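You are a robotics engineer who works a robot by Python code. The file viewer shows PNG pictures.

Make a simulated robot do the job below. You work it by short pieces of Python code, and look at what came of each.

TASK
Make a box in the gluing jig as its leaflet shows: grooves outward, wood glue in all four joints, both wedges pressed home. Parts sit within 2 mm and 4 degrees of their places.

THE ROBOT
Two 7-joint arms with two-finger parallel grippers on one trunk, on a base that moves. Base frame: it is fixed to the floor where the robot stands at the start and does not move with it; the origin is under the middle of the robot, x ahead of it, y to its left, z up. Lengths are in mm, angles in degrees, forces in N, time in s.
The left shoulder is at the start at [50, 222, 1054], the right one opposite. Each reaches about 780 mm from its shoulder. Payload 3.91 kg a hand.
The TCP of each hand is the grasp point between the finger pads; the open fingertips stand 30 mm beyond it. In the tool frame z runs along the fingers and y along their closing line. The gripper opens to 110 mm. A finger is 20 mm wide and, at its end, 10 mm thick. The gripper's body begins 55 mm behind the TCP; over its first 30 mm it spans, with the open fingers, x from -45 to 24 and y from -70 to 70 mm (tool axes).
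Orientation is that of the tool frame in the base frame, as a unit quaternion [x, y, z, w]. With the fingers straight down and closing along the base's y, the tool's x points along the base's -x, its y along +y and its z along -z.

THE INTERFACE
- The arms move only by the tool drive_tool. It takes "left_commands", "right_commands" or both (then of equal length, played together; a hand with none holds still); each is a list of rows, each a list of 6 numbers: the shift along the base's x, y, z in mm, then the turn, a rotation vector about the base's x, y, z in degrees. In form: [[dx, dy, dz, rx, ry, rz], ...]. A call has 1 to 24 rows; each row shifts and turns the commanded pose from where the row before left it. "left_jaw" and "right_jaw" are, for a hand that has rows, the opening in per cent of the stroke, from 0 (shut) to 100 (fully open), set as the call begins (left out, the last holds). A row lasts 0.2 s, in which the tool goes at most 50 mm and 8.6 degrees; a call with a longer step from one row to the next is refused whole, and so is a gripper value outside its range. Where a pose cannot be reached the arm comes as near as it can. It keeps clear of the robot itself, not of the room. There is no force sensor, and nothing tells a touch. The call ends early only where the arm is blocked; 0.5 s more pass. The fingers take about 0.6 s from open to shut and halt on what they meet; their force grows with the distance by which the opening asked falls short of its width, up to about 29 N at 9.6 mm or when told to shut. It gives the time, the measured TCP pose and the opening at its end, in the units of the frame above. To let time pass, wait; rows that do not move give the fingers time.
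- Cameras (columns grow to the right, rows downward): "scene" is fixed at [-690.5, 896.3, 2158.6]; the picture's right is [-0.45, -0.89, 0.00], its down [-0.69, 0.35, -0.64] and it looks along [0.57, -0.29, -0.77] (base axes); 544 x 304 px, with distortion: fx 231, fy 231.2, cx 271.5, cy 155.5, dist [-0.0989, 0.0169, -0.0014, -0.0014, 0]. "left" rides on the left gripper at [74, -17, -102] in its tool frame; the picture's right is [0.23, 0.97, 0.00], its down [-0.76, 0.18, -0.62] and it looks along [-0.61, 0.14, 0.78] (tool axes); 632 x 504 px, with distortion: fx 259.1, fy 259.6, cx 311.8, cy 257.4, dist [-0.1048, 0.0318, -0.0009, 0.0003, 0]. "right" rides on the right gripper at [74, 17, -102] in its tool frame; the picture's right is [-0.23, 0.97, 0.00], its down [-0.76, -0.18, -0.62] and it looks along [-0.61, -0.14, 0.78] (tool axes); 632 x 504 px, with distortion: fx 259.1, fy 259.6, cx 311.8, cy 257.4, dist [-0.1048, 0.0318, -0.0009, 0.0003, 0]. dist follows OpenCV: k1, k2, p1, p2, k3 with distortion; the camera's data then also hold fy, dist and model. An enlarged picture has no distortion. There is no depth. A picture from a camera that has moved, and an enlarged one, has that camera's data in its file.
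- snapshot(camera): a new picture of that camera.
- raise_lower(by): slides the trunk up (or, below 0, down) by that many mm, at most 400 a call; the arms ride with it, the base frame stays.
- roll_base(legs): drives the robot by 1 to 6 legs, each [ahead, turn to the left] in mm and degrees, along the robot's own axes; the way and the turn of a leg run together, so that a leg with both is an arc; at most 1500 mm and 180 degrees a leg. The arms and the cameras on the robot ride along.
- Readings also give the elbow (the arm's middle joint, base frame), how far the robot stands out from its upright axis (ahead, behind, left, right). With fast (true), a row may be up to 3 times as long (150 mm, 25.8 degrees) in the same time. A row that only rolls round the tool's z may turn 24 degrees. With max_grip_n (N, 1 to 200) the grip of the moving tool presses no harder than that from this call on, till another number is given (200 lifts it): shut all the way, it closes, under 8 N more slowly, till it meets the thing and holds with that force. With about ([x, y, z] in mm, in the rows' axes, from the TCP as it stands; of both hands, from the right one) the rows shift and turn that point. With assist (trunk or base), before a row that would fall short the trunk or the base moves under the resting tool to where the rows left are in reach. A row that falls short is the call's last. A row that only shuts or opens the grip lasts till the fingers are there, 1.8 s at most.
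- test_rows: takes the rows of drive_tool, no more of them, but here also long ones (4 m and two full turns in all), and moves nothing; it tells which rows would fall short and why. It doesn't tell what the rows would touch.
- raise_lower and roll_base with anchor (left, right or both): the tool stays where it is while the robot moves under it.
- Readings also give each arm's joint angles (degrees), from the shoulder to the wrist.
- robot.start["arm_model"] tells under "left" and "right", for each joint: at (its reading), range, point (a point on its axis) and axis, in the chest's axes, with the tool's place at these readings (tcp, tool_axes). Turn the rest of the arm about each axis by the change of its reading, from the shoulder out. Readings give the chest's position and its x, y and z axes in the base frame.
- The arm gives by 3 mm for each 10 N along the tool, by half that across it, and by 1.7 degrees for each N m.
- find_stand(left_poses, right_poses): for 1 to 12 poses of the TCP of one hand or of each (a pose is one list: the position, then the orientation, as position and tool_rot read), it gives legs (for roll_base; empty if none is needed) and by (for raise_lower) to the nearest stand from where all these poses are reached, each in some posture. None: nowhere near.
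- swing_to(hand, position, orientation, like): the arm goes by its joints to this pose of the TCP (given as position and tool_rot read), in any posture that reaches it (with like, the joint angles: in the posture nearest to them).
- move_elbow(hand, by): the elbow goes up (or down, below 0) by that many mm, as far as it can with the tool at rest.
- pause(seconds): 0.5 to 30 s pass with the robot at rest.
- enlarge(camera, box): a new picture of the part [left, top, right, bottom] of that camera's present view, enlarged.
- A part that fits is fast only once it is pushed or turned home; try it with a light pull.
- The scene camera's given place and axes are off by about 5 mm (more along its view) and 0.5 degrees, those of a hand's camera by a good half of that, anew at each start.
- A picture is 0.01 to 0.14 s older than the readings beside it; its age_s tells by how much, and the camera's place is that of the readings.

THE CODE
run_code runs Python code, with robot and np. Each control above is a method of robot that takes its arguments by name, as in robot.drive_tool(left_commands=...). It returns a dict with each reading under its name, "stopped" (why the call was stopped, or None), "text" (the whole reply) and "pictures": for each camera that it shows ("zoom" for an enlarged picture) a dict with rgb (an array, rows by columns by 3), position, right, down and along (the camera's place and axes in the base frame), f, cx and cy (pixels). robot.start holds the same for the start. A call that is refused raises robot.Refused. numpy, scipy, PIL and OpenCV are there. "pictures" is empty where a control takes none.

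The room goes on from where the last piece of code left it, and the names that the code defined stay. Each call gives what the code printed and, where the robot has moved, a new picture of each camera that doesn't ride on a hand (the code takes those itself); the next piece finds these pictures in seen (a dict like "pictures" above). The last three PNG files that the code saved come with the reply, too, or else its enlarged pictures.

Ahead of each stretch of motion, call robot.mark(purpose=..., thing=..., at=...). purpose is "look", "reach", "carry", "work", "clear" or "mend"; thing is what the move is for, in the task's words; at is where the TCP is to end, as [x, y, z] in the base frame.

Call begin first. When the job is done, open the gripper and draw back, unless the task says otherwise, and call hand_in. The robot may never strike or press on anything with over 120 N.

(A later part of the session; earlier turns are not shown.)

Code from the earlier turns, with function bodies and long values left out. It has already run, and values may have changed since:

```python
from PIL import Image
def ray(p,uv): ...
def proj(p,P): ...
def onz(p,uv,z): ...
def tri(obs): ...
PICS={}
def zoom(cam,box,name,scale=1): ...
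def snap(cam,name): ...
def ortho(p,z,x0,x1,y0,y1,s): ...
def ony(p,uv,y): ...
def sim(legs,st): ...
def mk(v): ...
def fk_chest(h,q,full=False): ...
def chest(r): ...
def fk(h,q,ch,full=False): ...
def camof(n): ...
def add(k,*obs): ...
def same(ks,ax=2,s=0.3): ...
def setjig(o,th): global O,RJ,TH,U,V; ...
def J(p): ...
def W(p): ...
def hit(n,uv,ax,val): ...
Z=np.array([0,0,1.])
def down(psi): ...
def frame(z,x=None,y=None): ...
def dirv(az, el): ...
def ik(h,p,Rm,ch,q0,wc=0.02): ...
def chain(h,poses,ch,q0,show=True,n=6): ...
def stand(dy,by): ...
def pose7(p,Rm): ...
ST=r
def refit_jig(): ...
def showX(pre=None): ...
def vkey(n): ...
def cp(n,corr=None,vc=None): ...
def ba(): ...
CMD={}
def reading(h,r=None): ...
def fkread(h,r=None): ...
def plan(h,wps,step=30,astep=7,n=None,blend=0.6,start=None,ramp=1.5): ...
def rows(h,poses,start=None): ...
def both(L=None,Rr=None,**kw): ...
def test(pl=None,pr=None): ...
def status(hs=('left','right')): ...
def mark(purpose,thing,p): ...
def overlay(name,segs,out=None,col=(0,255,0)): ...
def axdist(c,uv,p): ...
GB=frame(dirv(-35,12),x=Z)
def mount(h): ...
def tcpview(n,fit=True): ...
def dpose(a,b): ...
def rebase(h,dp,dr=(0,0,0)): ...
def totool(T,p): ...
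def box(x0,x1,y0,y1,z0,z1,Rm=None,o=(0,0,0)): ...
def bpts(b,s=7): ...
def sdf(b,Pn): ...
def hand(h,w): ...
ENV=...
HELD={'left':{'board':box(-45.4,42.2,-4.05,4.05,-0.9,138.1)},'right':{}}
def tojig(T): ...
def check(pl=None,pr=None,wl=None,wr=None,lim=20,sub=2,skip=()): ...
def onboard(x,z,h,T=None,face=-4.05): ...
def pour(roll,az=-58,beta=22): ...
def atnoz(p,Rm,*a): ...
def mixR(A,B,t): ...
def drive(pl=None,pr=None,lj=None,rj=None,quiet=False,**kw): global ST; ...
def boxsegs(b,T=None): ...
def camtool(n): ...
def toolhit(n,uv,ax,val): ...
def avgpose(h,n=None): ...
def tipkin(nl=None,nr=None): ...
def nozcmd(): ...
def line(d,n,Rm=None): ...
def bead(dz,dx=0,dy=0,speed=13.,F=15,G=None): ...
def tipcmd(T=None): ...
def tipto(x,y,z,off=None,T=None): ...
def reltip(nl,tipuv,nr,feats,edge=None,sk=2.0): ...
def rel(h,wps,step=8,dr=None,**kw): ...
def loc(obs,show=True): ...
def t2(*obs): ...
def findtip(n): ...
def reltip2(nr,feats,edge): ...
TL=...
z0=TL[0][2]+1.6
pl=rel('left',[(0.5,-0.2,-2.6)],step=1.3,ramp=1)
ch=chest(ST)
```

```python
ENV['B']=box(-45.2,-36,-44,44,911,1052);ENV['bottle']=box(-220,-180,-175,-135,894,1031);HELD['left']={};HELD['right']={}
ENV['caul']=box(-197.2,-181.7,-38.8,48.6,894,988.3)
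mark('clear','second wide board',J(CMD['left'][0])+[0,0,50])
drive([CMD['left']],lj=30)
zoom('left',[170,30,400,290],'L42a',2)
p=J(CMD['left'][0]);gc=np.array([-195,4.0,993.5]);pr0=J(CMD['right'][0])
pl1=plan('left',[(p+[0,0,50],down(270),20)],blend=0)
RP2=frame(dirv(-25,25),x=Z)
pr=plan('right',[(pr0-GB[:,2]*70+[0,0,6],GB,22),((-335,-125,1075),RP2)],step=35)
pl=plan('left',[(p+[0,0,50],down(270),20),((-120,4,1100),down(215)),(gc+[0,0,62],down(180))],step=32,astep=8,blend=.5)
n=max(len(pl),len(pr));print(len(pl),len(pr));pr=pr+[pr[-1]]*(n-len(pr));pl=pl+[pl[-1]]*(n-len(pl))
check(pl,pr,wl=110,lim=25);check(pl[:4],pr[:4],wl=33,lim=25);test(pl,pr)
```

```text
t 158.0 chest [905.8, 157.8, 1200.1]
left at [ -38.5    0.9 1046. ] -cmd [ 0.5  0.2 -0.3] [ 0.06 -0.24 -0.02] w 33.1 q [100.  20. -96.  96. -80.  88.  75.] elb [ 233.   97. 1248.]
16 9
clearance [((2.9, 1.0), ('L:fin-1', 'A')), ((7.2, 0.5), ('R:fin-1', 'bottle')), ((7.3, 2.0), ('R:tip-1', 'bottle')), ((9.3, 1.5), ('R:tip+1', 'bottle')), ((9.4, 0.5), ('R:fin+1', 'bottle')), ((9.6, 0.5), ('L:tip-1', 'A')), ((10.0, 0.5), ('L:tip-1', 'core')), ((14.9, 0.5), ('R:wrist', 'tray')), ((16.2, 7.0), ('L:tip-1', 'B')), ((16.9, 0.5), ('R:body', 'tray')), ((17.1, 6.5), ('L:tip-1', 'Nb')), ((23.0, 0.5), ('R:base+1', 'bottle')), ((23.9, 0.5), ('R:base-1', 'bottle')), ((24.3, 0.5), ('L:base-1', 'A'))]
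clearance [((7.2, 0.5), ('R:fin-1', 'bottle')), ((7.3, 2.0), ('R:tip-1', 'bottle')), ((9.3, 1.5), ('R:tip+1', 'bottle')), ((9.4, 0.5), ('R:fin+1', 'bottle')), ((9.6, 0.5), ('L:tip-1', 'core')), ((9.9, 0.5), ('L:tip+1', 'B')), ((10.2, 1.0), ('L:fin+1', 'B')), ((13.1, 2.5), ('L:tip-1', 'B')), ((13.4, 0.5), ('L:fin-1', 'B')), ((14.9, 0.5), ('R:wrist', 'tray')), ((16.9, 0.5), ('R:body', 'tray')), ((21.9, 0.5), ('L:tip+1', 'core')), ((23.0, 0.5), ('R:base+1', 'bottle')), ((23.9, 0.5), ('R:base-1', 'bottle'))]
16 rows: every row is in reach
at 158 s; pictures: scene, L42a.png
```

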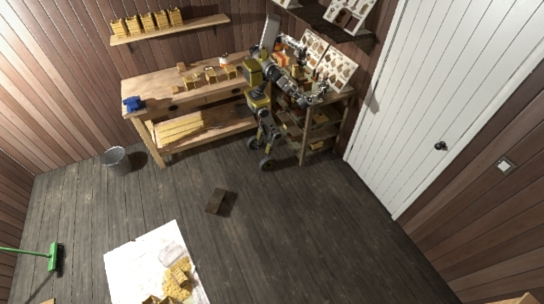

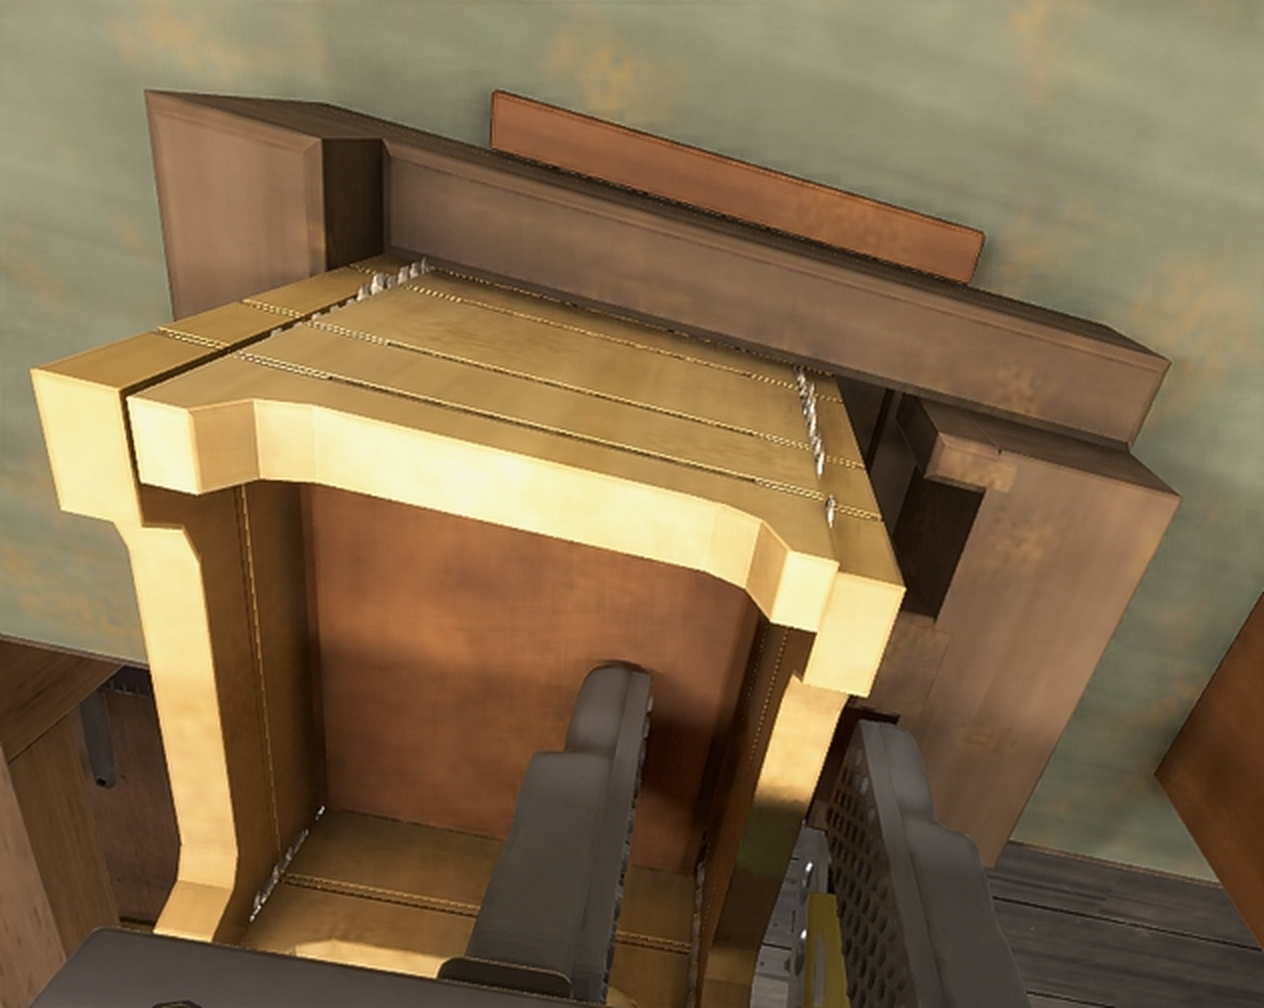

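```python
mark('clear','second wide board and wood glue bottle',J(pl[3][0]))
drive(pl[:4],pr[:4],lj=30,rj=66,quiet=True)
mark('reach','caul',gc)
drive(pl[4:],pr[4:],lj=100,rj=40)
snap('left','L43');snap('right','R43');zoom('left',[170,50,450,290],'L43a',2)
```

```text
t 162.3 chest [906.2, 156.7, 1199.1]
left at [-197.5    5.4 1055.1] -cmd [-2.5  1.4 -0.4] [ 0.   -0.23  0.05] w 109.5 q [ 97.  -9. -90.  69. -83.  92. -12.] elb [  79.   86. 1234.]
right at [-331.5 -124.1 1074.4] -cmd [ 3.5  0.9 -0.6] [ 0.19  0.26 -0.23] w 43.6 q [ 58.  60. -52.  82. -53.  58. -62.] elb [-549.  230. 1123.]
at 162 s; pictures: scene, L43.png, R43.png, L43a.png
```

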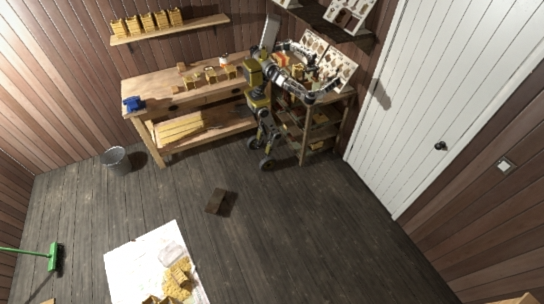

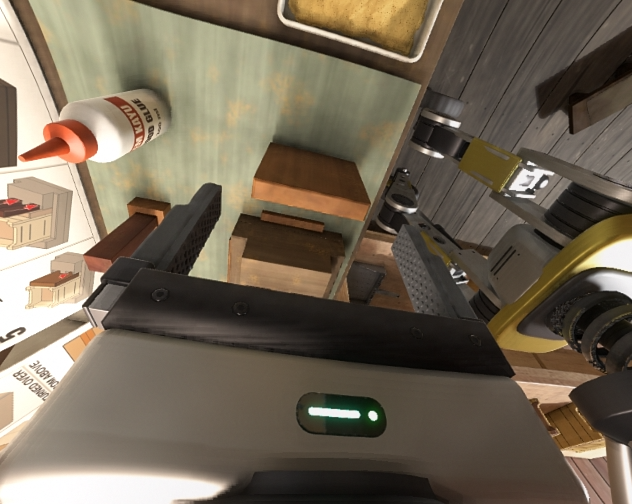

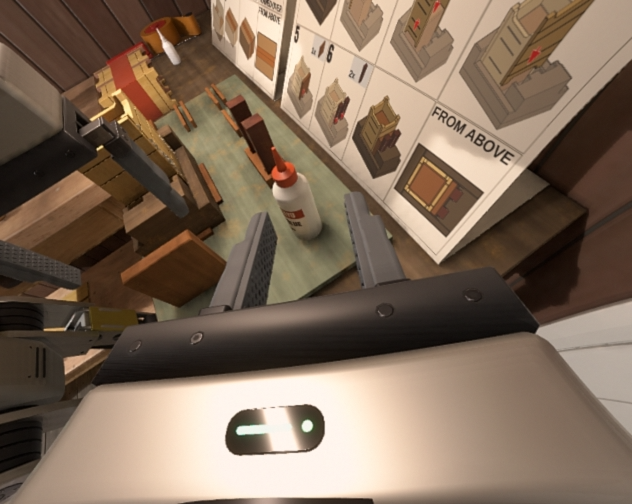

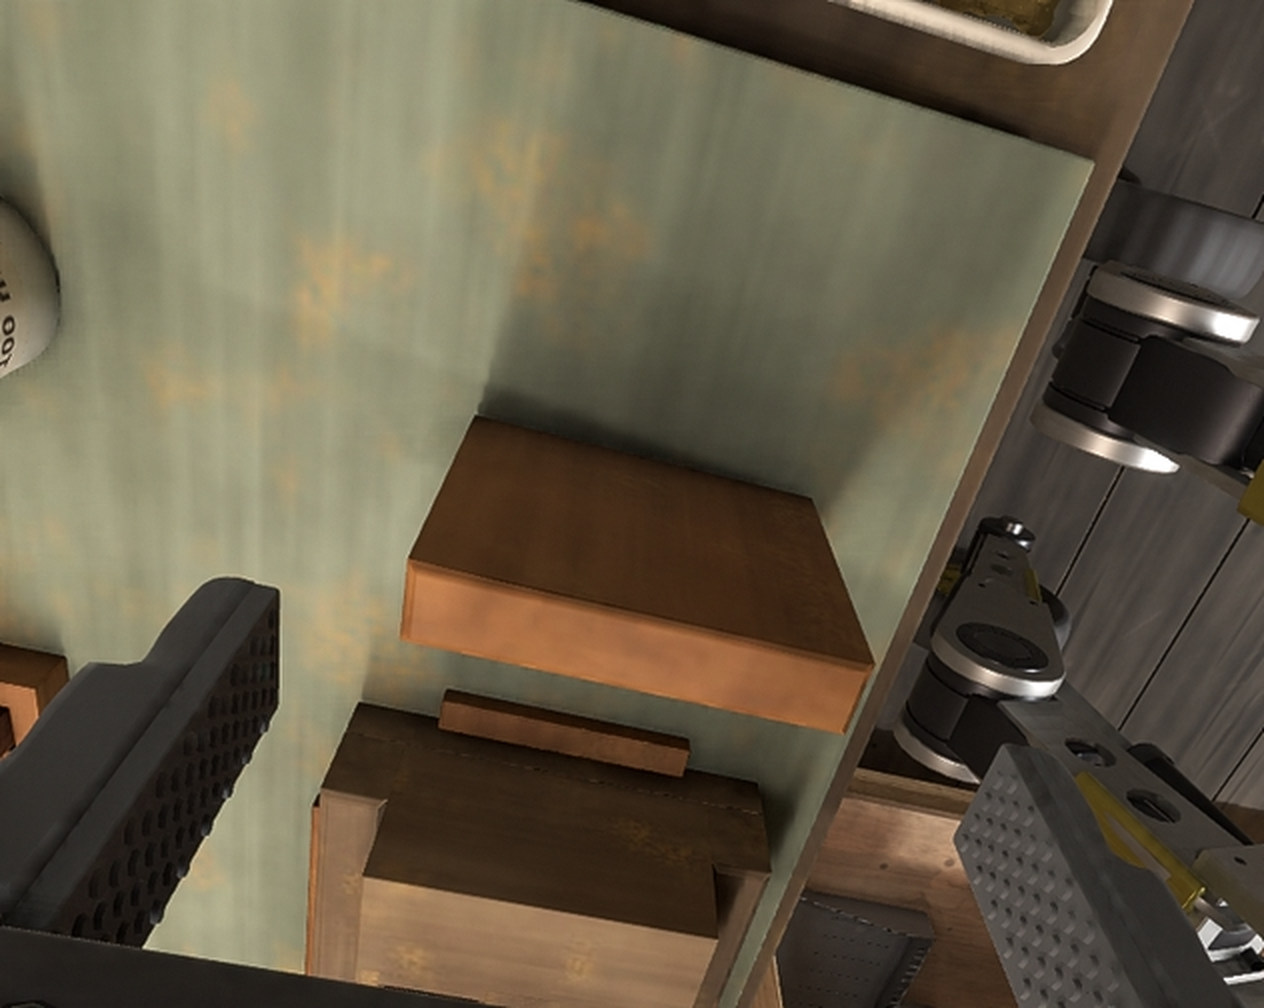

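```python
TL=loc([('L43a','caul_b-top',(408,558)),('L43a','caul_f-top',(874,664)),('L43a','caul_b-bot',(477,416)),('L43a','caul_f-bot',(811,498)),('L43a','matFR',(1093,162)),('L43a','wb_b-',(364,876)),('L43a','wb_f-',(717,938)),('L43a','base_f-',(756,783))])
print(hit('L43a',(400,638),2,985.8),hit('L43a',(846,734),2,985.8))
d=np.array([-195,4.9,993.5])-TL[0];print(d.round(1))
pl=rel('left',[d*[1,1,.5],d],step=16)
mark('reach','caul',J(pl[-1][0]));drive(pl,lj=100)
drive([CMD['left']],lj=0)
zoom('left',[170,50,450,290],'L44a',2)
```

```text
loc max res mm 0.88 tcp [-195.8    4.6 1056.2] -cmd [-0.8  0.6  0.7] [ 0.1  -0.17  0.07]
[-181.8  -38.9  985.8] [-181.4   49.4  985.8]
[  0.8   0.3 -62.7]
t 163.7 chest [906.2, 156.6, 1199.1]
left at [-193.4    4.9  993.1] -cmd [0.8 0.7 0.3] [ 0.   -0.23  0.05] w 109.5 q [ 91.  -9. -95.  70. -88.  86. -12.] elb [  83.   87. 1200.]
t 164.7 chest [906.2, 156.7, 1199.1]
left at [-193.6    5.2  993.4] -cmd [0.6 1.  0.6] [-0.11 -0.23  0.05] w 87.0 q [ 91.  -9. -95.  70. -88.  86. -12.] elb [  83.   87. 1200.]
at 165 s; pictures: scene, L44a.png
```

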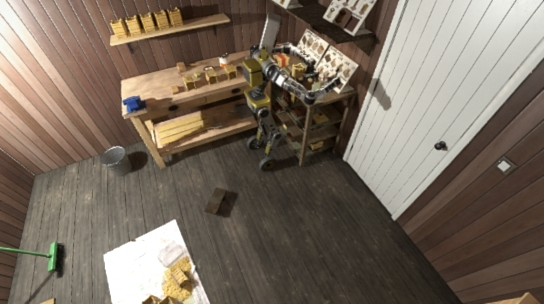

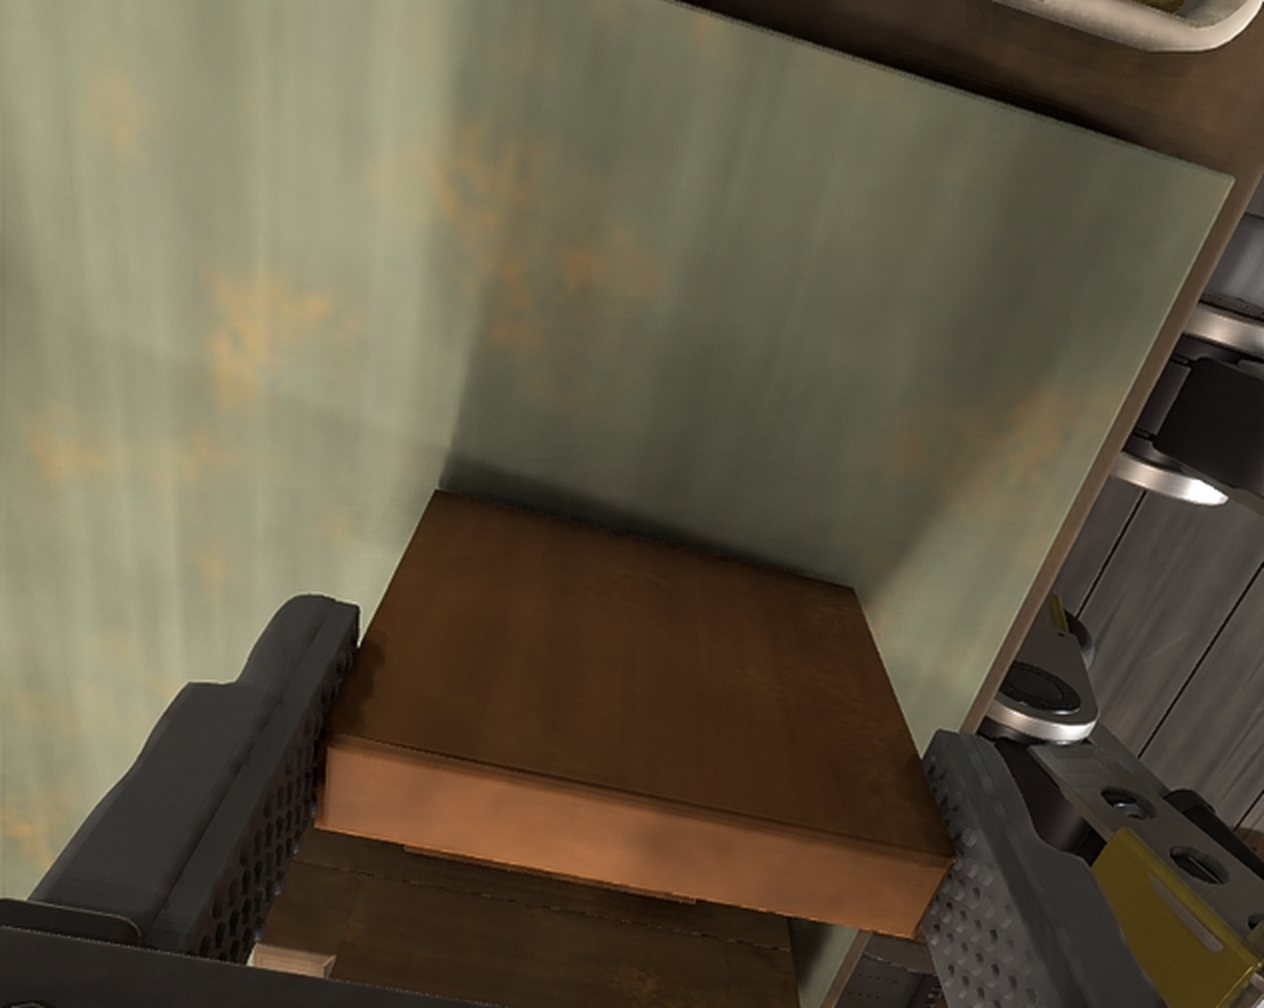

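```python
zc=avgpose('left','L44a')[0][2]-893.8;print(zc)
cb=[toolhit('L44a',uv,2,zc).round(1) for uv in [(436,489),(853,587)]];ct=[toolhit('L44a',uv,2,zc-92).round(1) for uv in [(326,738),(954,857)]];print(cb,ct)
xo=np.mean([c[0] for c in cb+ct]);print(xo)
HELD['left']={'caul':box(xo-15.5,xo,-43.8,43.8,zc-94.5,zc)};ENV.pop('caul')
p=J(CMD['left'][0]);hc=np.array([-49.5-15.5+xo,-0.6,979+zc])
pl=plan('left',[(p+[0,0,25],down(180),18),((-170,3,1088),down(180)),((-90,0,1092),down(180)),(hc,down(180),14)],step=30,blend=.5)
check(pl,lim=15);test(pl)
mark('carry','caul',hc);drive(pl)
zoom('left',[170,70,430,290],'L45a',2);zoom('right',[70,70,230,250],'R45a',2)
```

```text
99.60902003204649
[array([  4.7, -43.6,  99.6]), array([ 4.5, 44.1, 99.6])] [array([  2.9, -42.9,   7.6]), array([ 3.4, 43.8,  7.6])]
3.875
clearance [((3.0, 0.5), ('L:caul', 'mat')), ((4.3, 11.0), ('L:caul', 'B')), ((5.9, 11.0), ('L:tip+1', 'B')), ((5.9, 11.0), ('L:tip-1', 'B')), ((9.0, 11.0), ('L:caul', 'wblock')), ((12.5, 11.0), ('L:caul', 'Nb')), ((13.5, 11.0), ('L:caul', 'Nf')), ((14.0, 0.5), ('L:caul', 'shelf')), ((14.1, 11.0), ('L:tip-1', 'Nb')), ((14.2, 11.0), ('L:caul', 'core'))]
11 rows: every row is in reach
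t 167.2 chest [906.3, 156.6, 1199.1]
left at [ -62.4    1.6 1077.6] -cmd [-1.3  2.2 -1. ] [-0.11 -0.23  0.17] w 87.0 q [ 99.  16. -88.  92. -82.  95. -14.] elb [ 214.   90. 1246.]
at 167 s; pictures: scene, L45a.png, R45a.png
```

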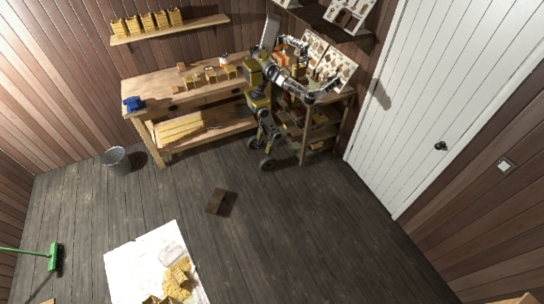

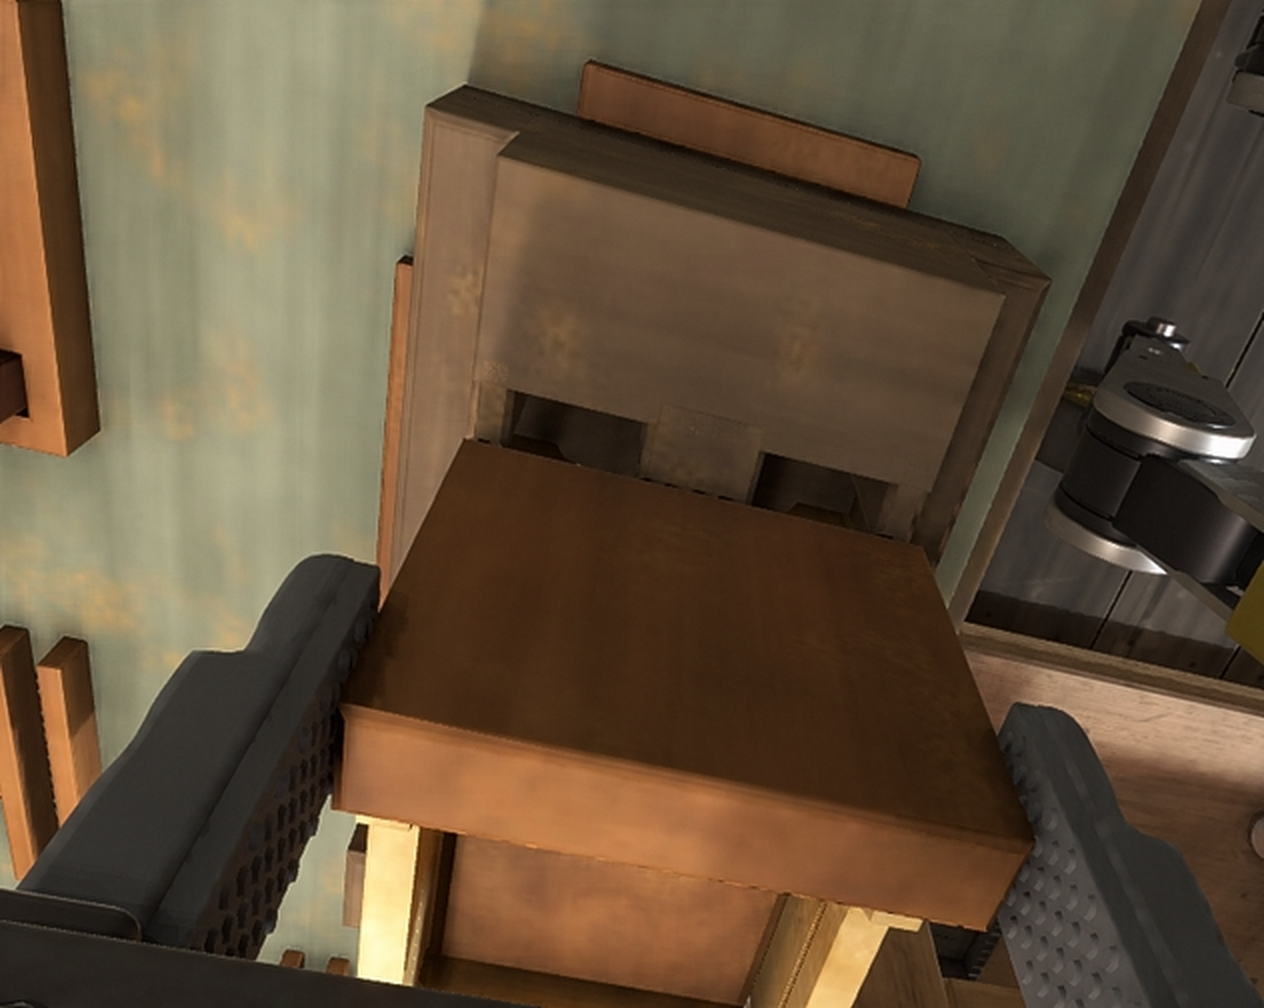

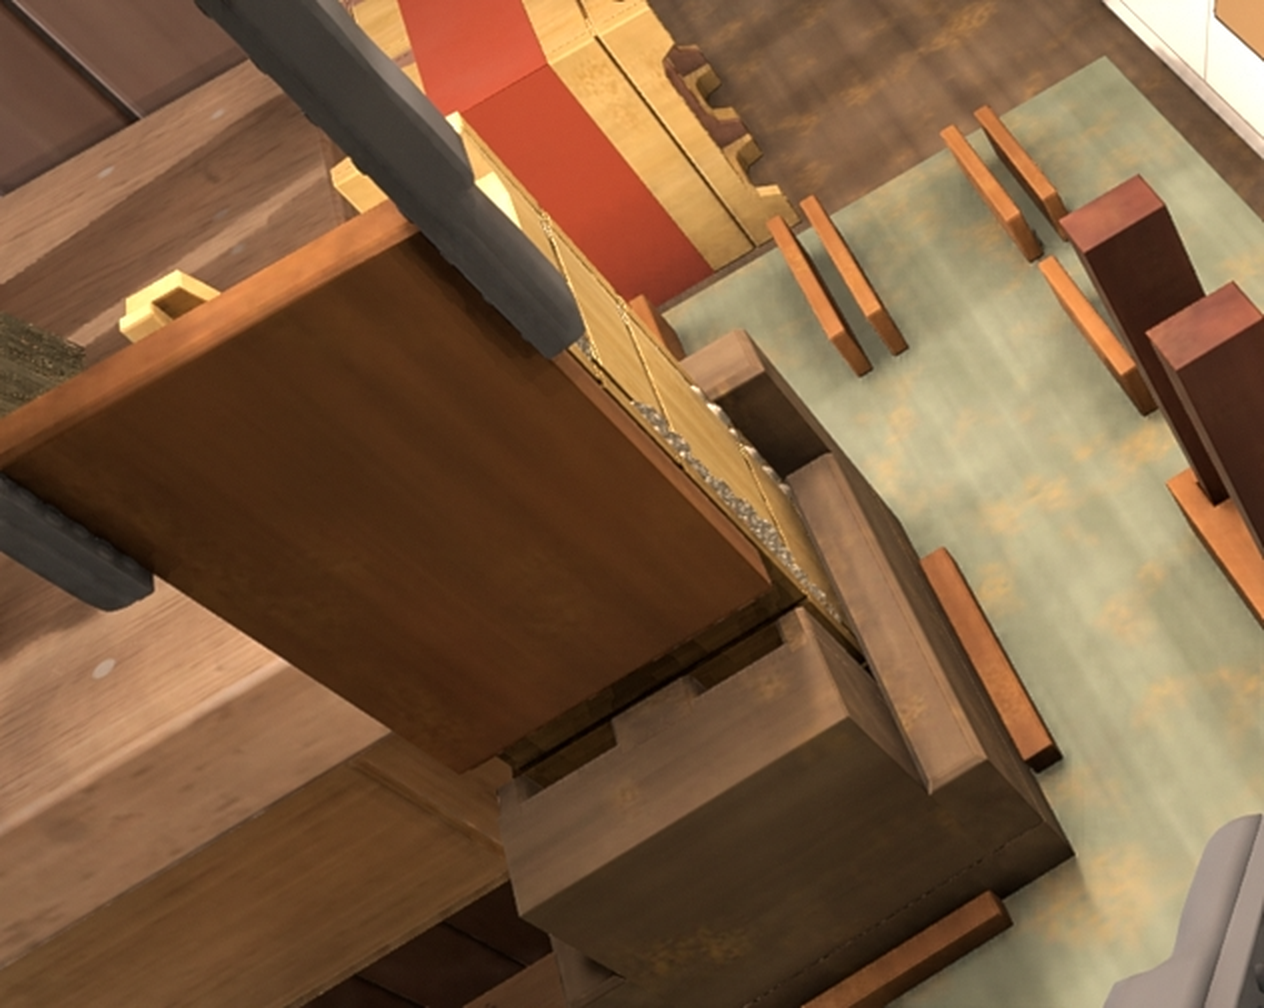

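```python
import inspect
Image.fromarray(PICS['L45a']['rgb']).save('L45a.png')
Image.fromarray(PICS['R45a']['rgb']).save('R45a.png')
T=loc([('L45a','wb_b-',(497,154)),('L45a','wb_f-',(1005,294)),('L45a',(-109.4,-61.4,939.3),(425,106)),('L45a','rail_f-',(1051,278)),('L45a',(-109.4,-61.4,894),(464,85)),('L45a','base_f-',(1003,236))])
print(T[0].round(1),np.round(T[1],3))
for uv in [(465,438),(923,547)]:
    q=toolhit('L45a',uv,2,zc);print(q.round(1),(T[0]+T[1]@q).round(1))
for uv in [(340,703),(1034,842)]:
    q=toolhit('L45a',uv,2,zc-94.5);print(q.round(1),(T[0]+T[1]@q).round(1))
for uv in [(509,389),(647,422),(761,451),(896,484)]: print(hit('L45a',uv,2,970.4))
print(tojig(CMD['left']))
```

```text
loc max res mm 0.35 tcp [ -61.8    0.2 1078.3] -cmd [-0.7  0.8 -0.3] [-0.03 -0.31  0.14]
[ -61.8    0.2 1078.3] [[-1.    -0.002  0.005]
 [-0.002  1.    -0.   ]
 [-0.005 -0.    -1.   ]]
[  4.8 -43.4  99.6] [-66.  -43.3 978.7]
[ 4.4 44.4 99.6] [-65.7  44.5 978.7]
[  5.7 -42.8   5.1] [ -67.4  -42.6 1073.2]
[ 5.2 42.5  5.1] [ -67.1   42.7 1073.2]
[-73.7 -37.4 970.4]
[-73.8 -11.6 970.4]
[-73.5  10.5 970.4]
[-73.5  37.5 970.4]
(array([ -61.125     ,   -0.6       , 1078.60902003]), array([[-1.,  0.,  0.],
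       [ 0.,  1.,  0.],
       [ 0.,  0., -1.]]))
at 167 s; pictures: L45a.png, R45a.png
```

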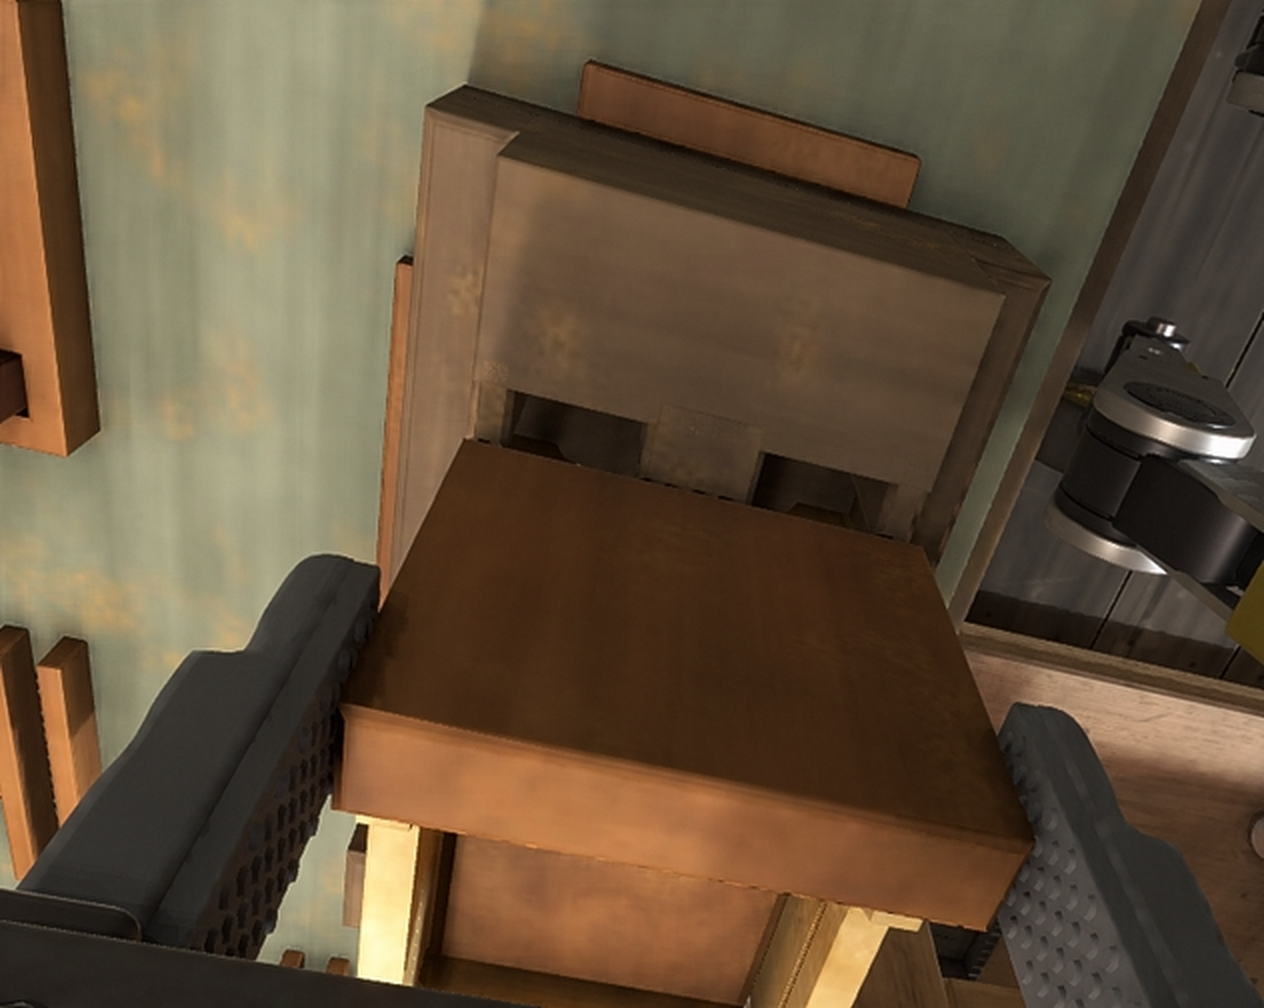

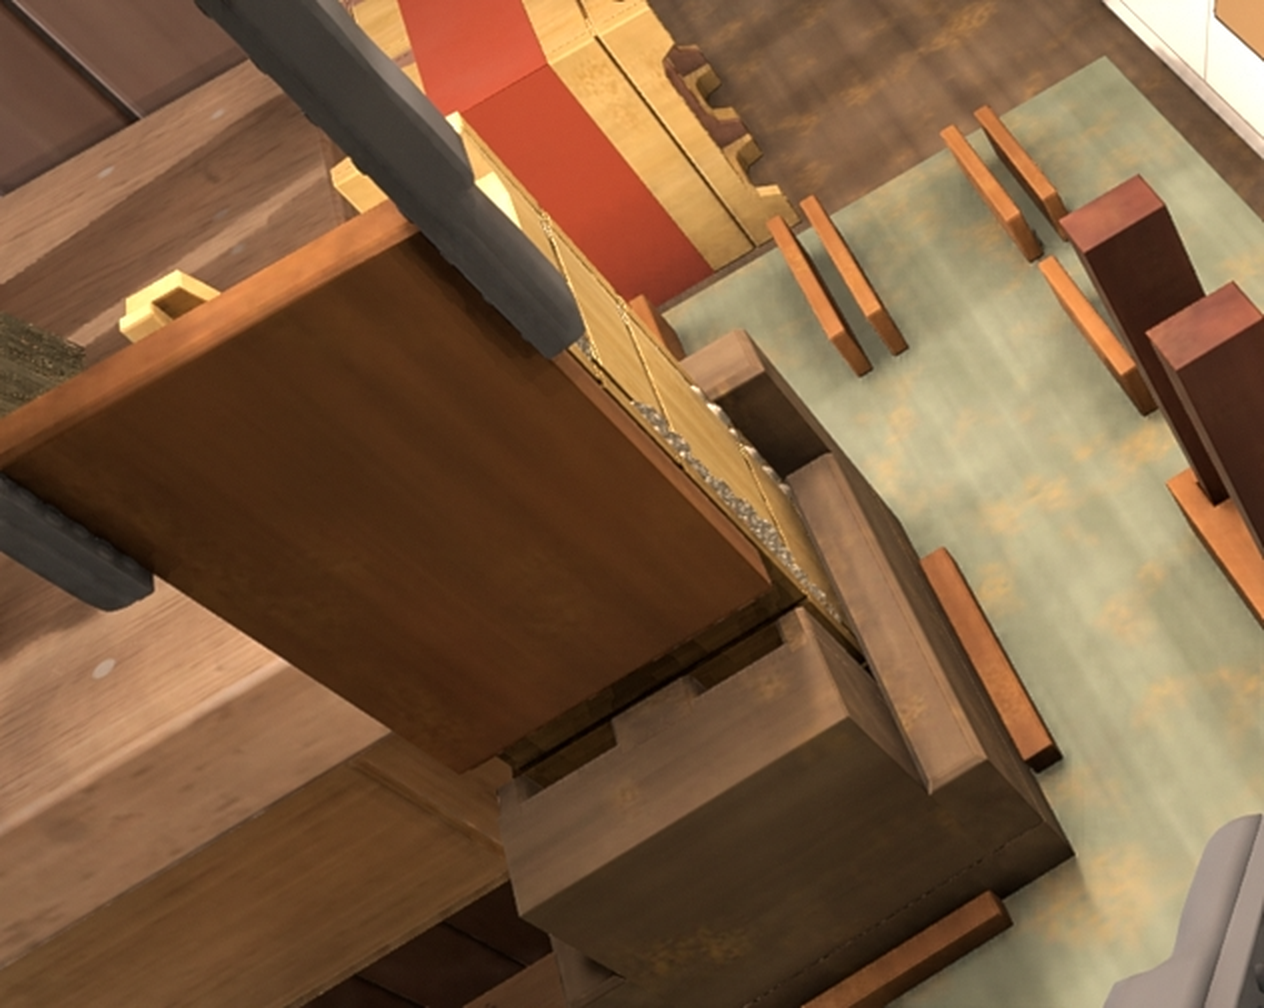

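```python
p0=tojig(CMD['left'])[0]
pl=rel('left',[(5.0,-0.5,-3),(5.0,-0.5,-30)],step=7,blend=0.3)
for p,_ in pl: print(J(p).round(1))
mark('carry','caul',(-56,-1,1010.5))
drive(pl)
snap('left','L46');zoom('left',(150,60,500,340),'L46a',2);zoom('right',(170,100,400,284),'R46a',2)
print(PICS['R45a']['f'],PICS['R45a']['cx'],PICS['R45a']['cy'],PICS['L45a']['f'],PICS['L45a']['cx'],PICS['L45a']['cy'])
```

```text
[ -59.4   -0.8 1077.6]
[ -56.4   -1.1 1073.9]
[ -56.1   -1.1 1068. ]
[ -56.1   -1.1 1062. ]
[ -56.1   -1.1 1056.1]
[ -56.1   -1.1 1050.6]
[ -56.1   -1.1 1048.6]
t 169.1 chest [905.8, 156.7, 1199.2]
left at [ -57.     0.8 1050.2] -cmd [-0.9  1.9  1.6] [-0.23  0.22 -0.06] w 87.0 q [ 96.  18. -90.  94. -85.  92. -14.] elb [ 219.   89. 1227.]
1328.8 1522.5 1046.9 1114.6 688.7 864.1
at 169 s; pictures: scene, L46.png, L46a.png, R46a.png
```

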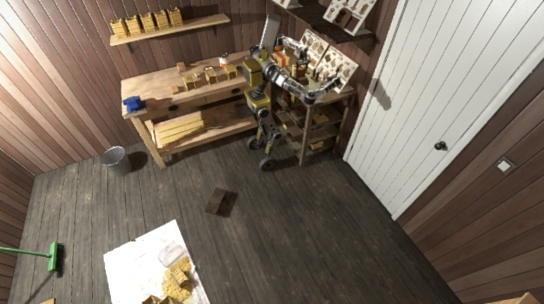

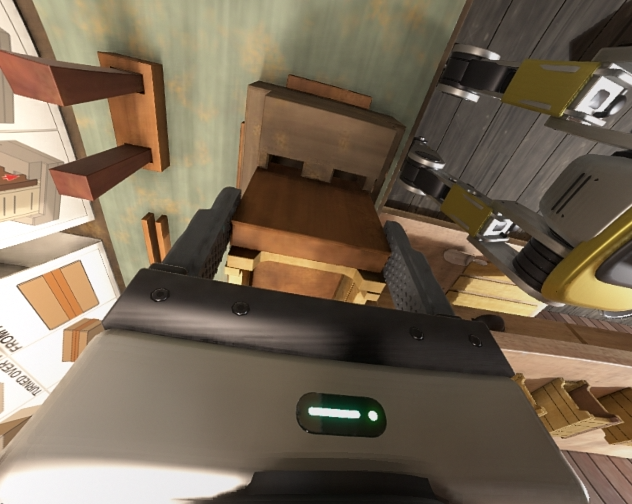

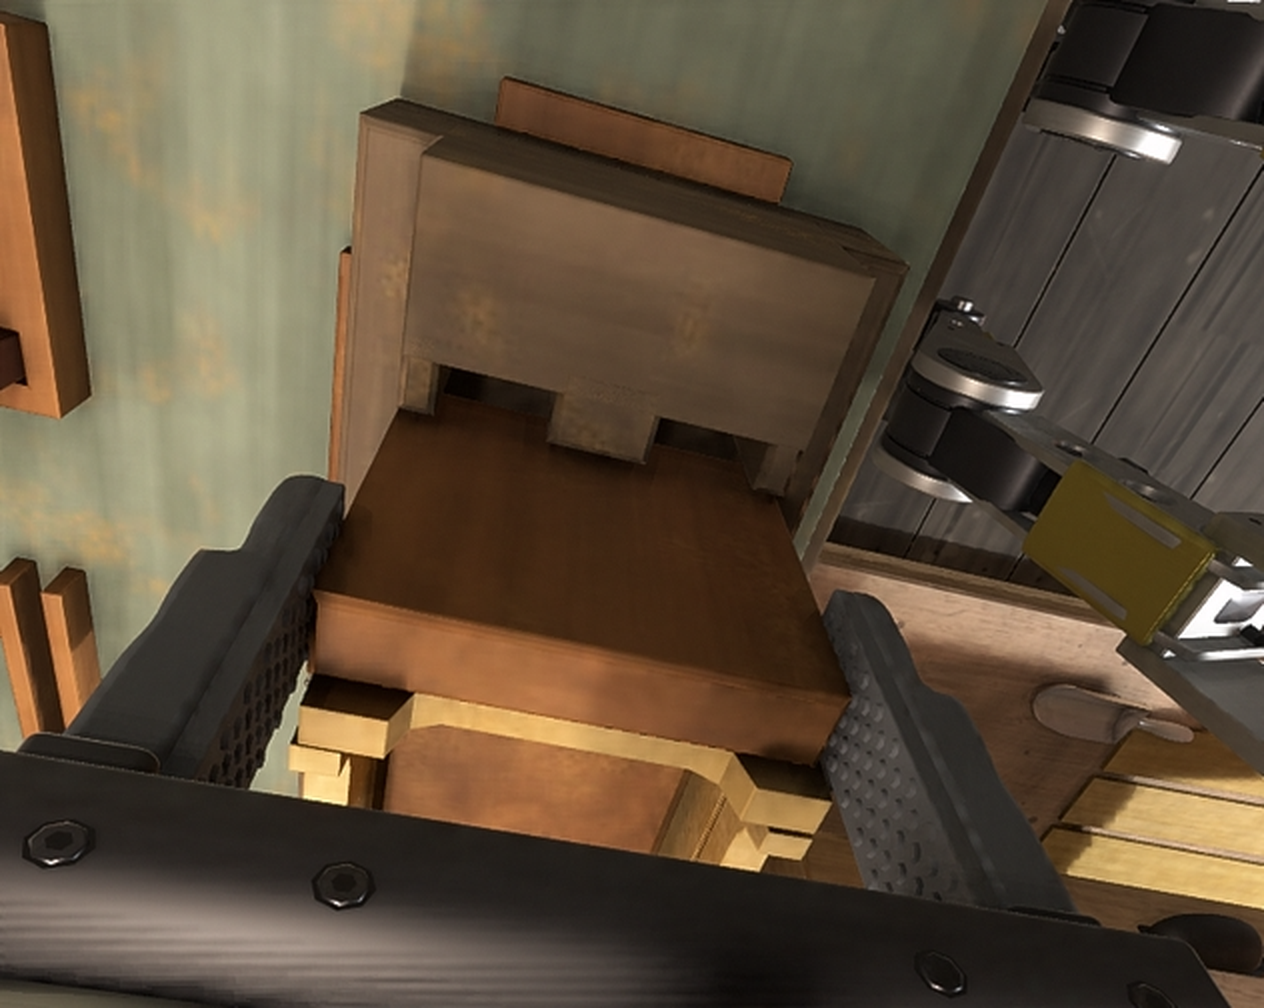

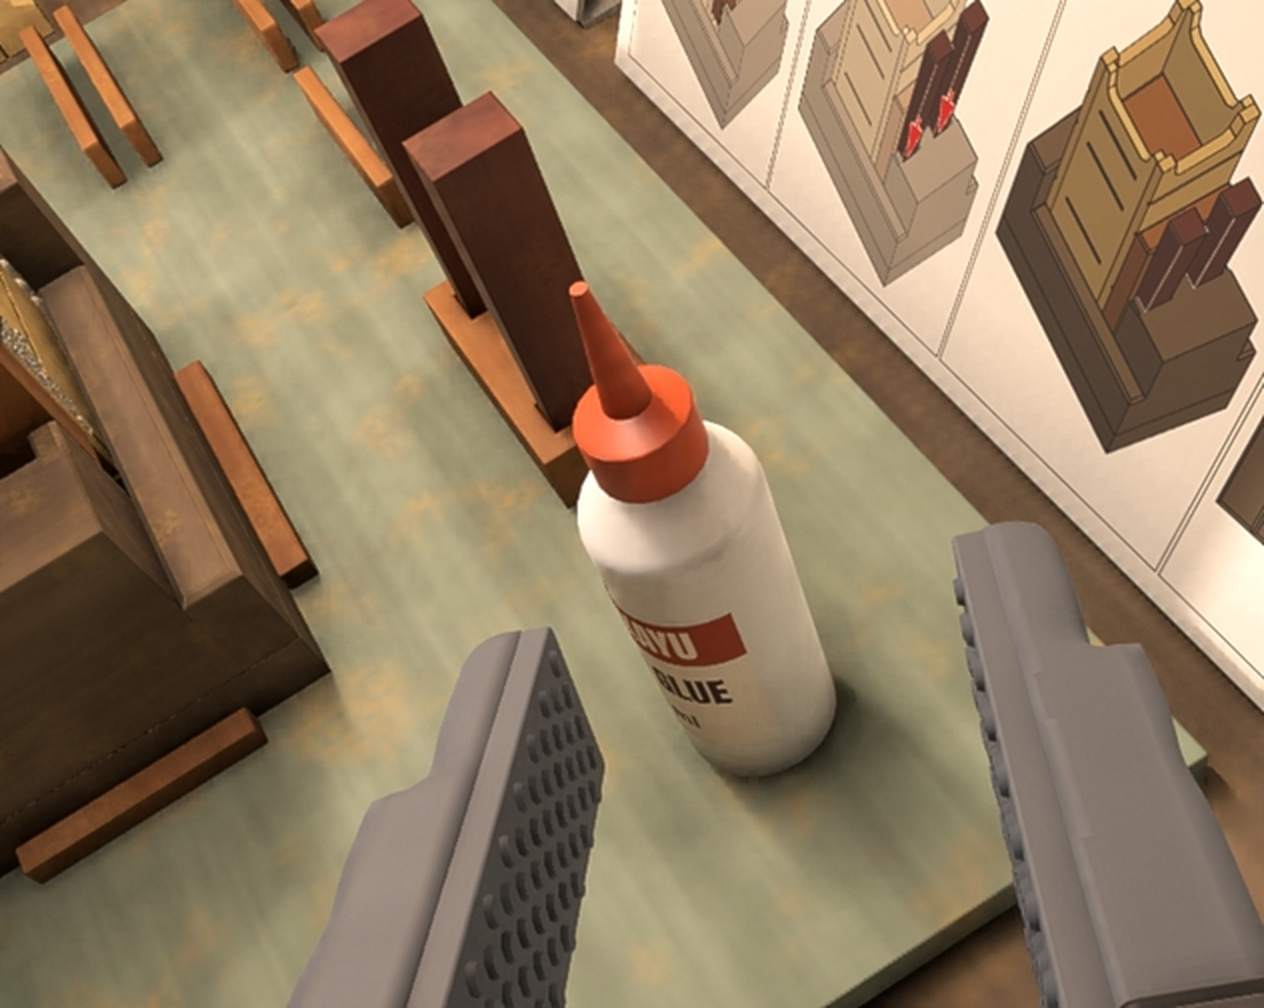

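```python
T=loc([('L46a','wb_b-',(423,153)),('L46a','wb_f-',(872,278)),('L46a',(-109.4,-61.4,939.3),(360,113)),('L46a','rail_f-',(908,266)),('L46a',(-109.4,-61.4,894),(396,99)),('L46a','base_f-',(866,230))])
print(T[0].round(1),np.round(T[1],3))
for uv in [(316,590),(849,700)]:
    q=toolhit('L46a',uv,2,zc-94.5);print(q.round(1),(T[0]+T[1]@q).round(1))
for uv in [(310,675),(819,765)]:
    q=toolhit('L46a',uv,2,zc-94.5);print(q.round(1),(T[0]+T[1]@q).round(1))
for uv in [(398,407),(434,414),(547,441),(645,463),(752,489),(782,496)]: print(hit('L46a',uv,2,970.4))
for uv in [(298,705),(388,722),(752,790),(830,800)]: print(hit('L46a',uv,2,1050))
zoom('right',(20,0,250,184),'R46b',2)
zoom('left',(220,130,420,290),'L46b',2)
```

```text
loc max res mm 1.31 tcp [ -56.1   -0.  1049.4] -cmd [0.  1.1 0.8] [-0.36 -0.12  0.08]
[ -56.1   -0.  1049.4] [[-1.    -0.001  0.002]
 [-0.001  1.    -0.006]
 [-0.002 -0.006 -1.   ]]
[  5.8 -42.5   5.1] [ -61.8  -42.6 1044.5]
[ 4.7 42.5  5.1] [ -60.9   42.4 1044. ]
[-10.2 -42.8   5.1] [ -45.8  -42.9 1044.5]
[-9.7 43.3  5.1] [ -46.5   43.3 1044. ]
[-62.8 -43.6 970.4]
[-63.1 -36.  970.4]
[-62.9 -11.2 970.4]
[-63.1  11.  970.4]
[-62.9  36.3 970.4]
[-62.9  43.5 970.4]
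[ -43.9  -43.3 1050. ]
[ -43.8  -29.4 1050. ]
[ -43.4   31.3 1050. ]
[ -44.3   44.9 1050. ]
at 169 s; pictures: R46b.png, L46b.png
```

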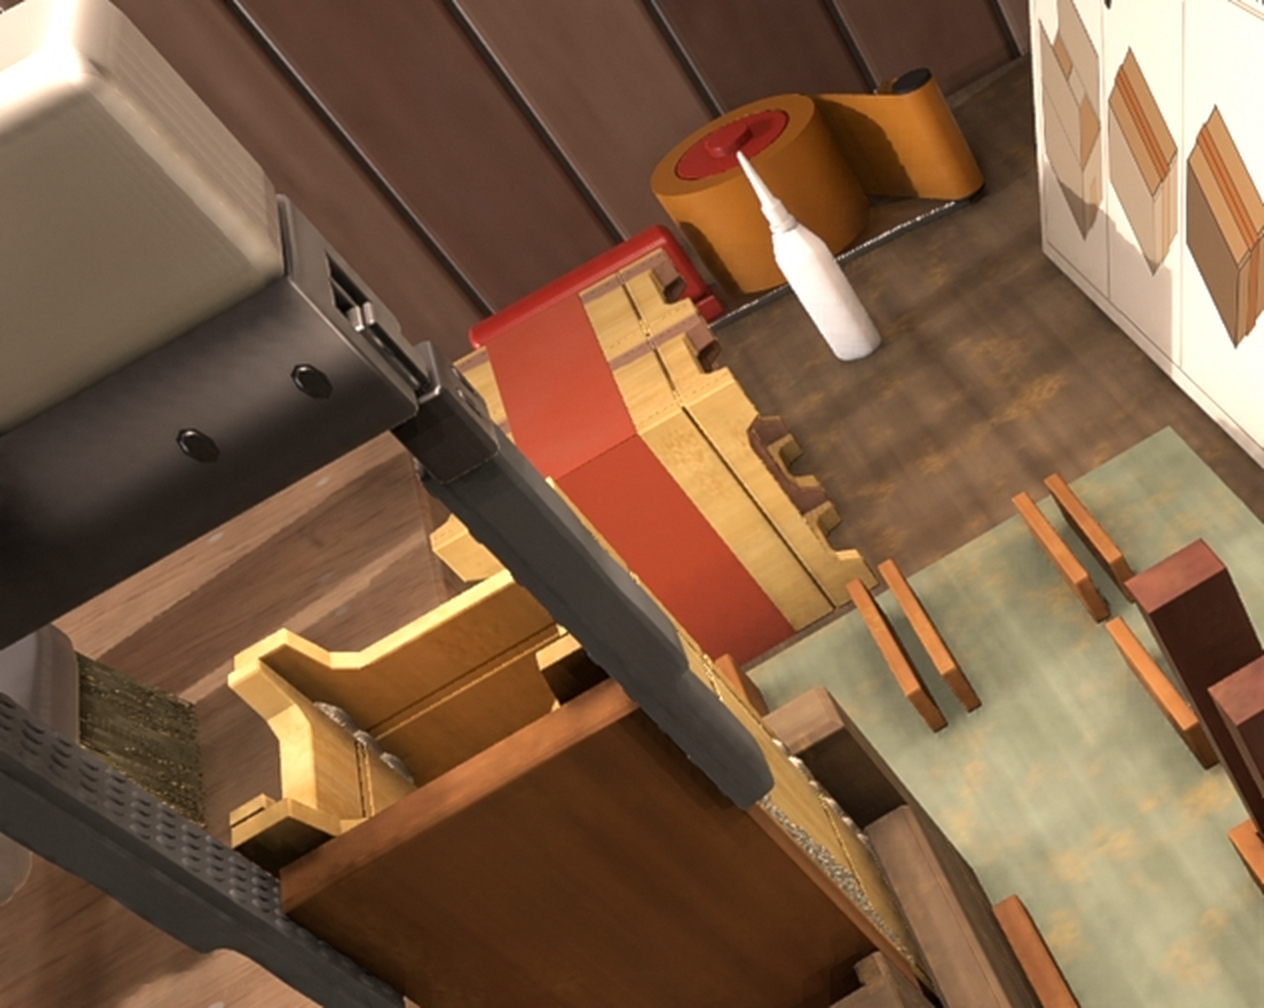

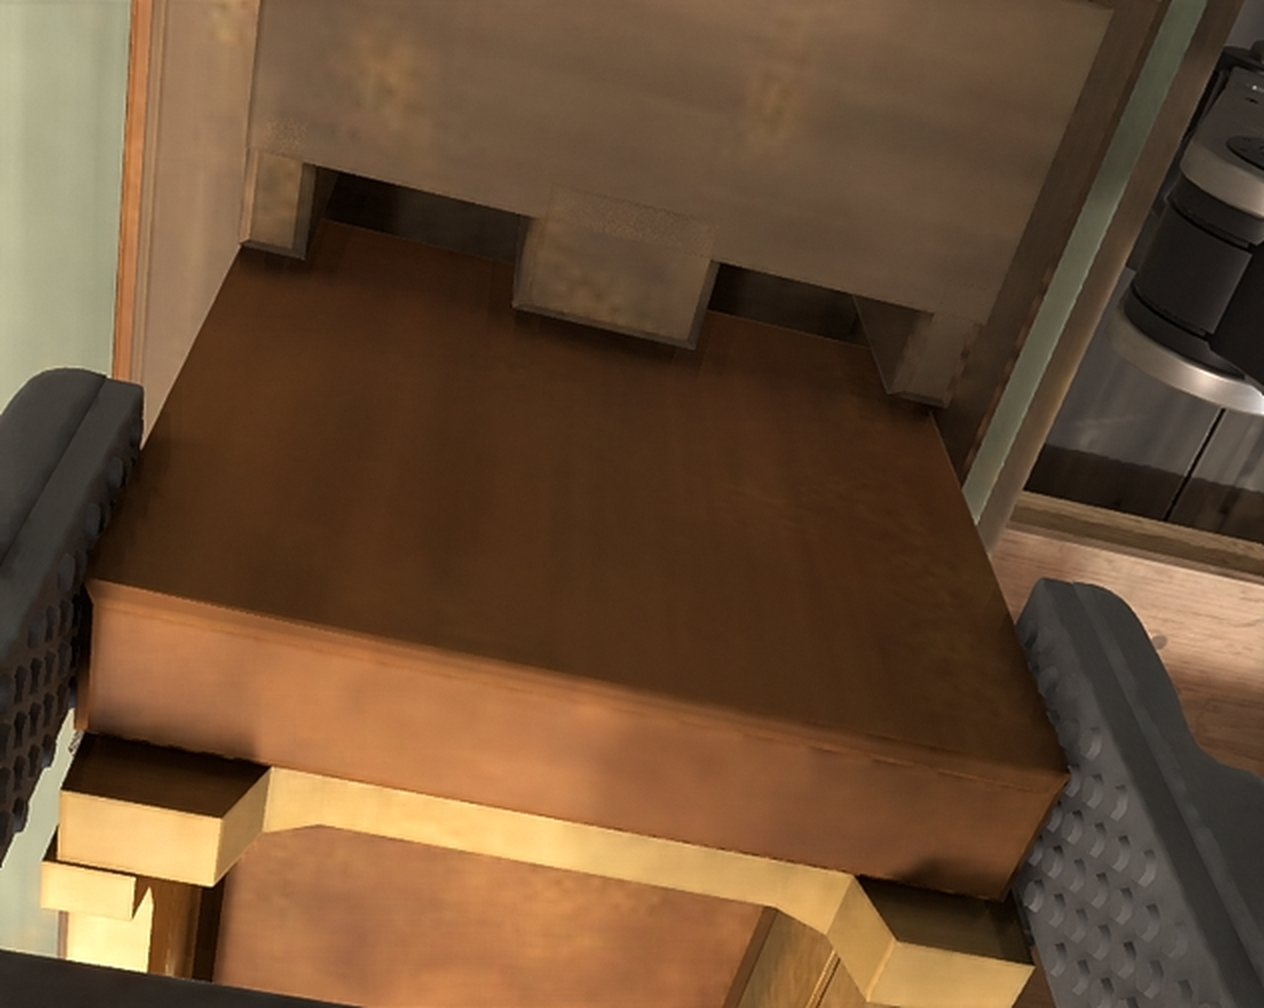

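```python
pl=rel('left',[(0.5,0.2,-8),(0.8,0.2,-20)],step=6,blend=0.3)
drive(pl)
zoom('left',(150,60,500,340),'L47a',2)
```

```text
t 170.4 chest [905.9, 156.7, 1199.1]
left at [ -57.     1.7 1027.7] -cmd [-1.7  2.6 -0.9] [-0.23  0.11 -0.06] w 87.0 q [ 94.  18. -91.  95. -87.  90. -13.] elb [ 219.   89. 1218.]
at 170 s; pictures: scene, L47a.png
```

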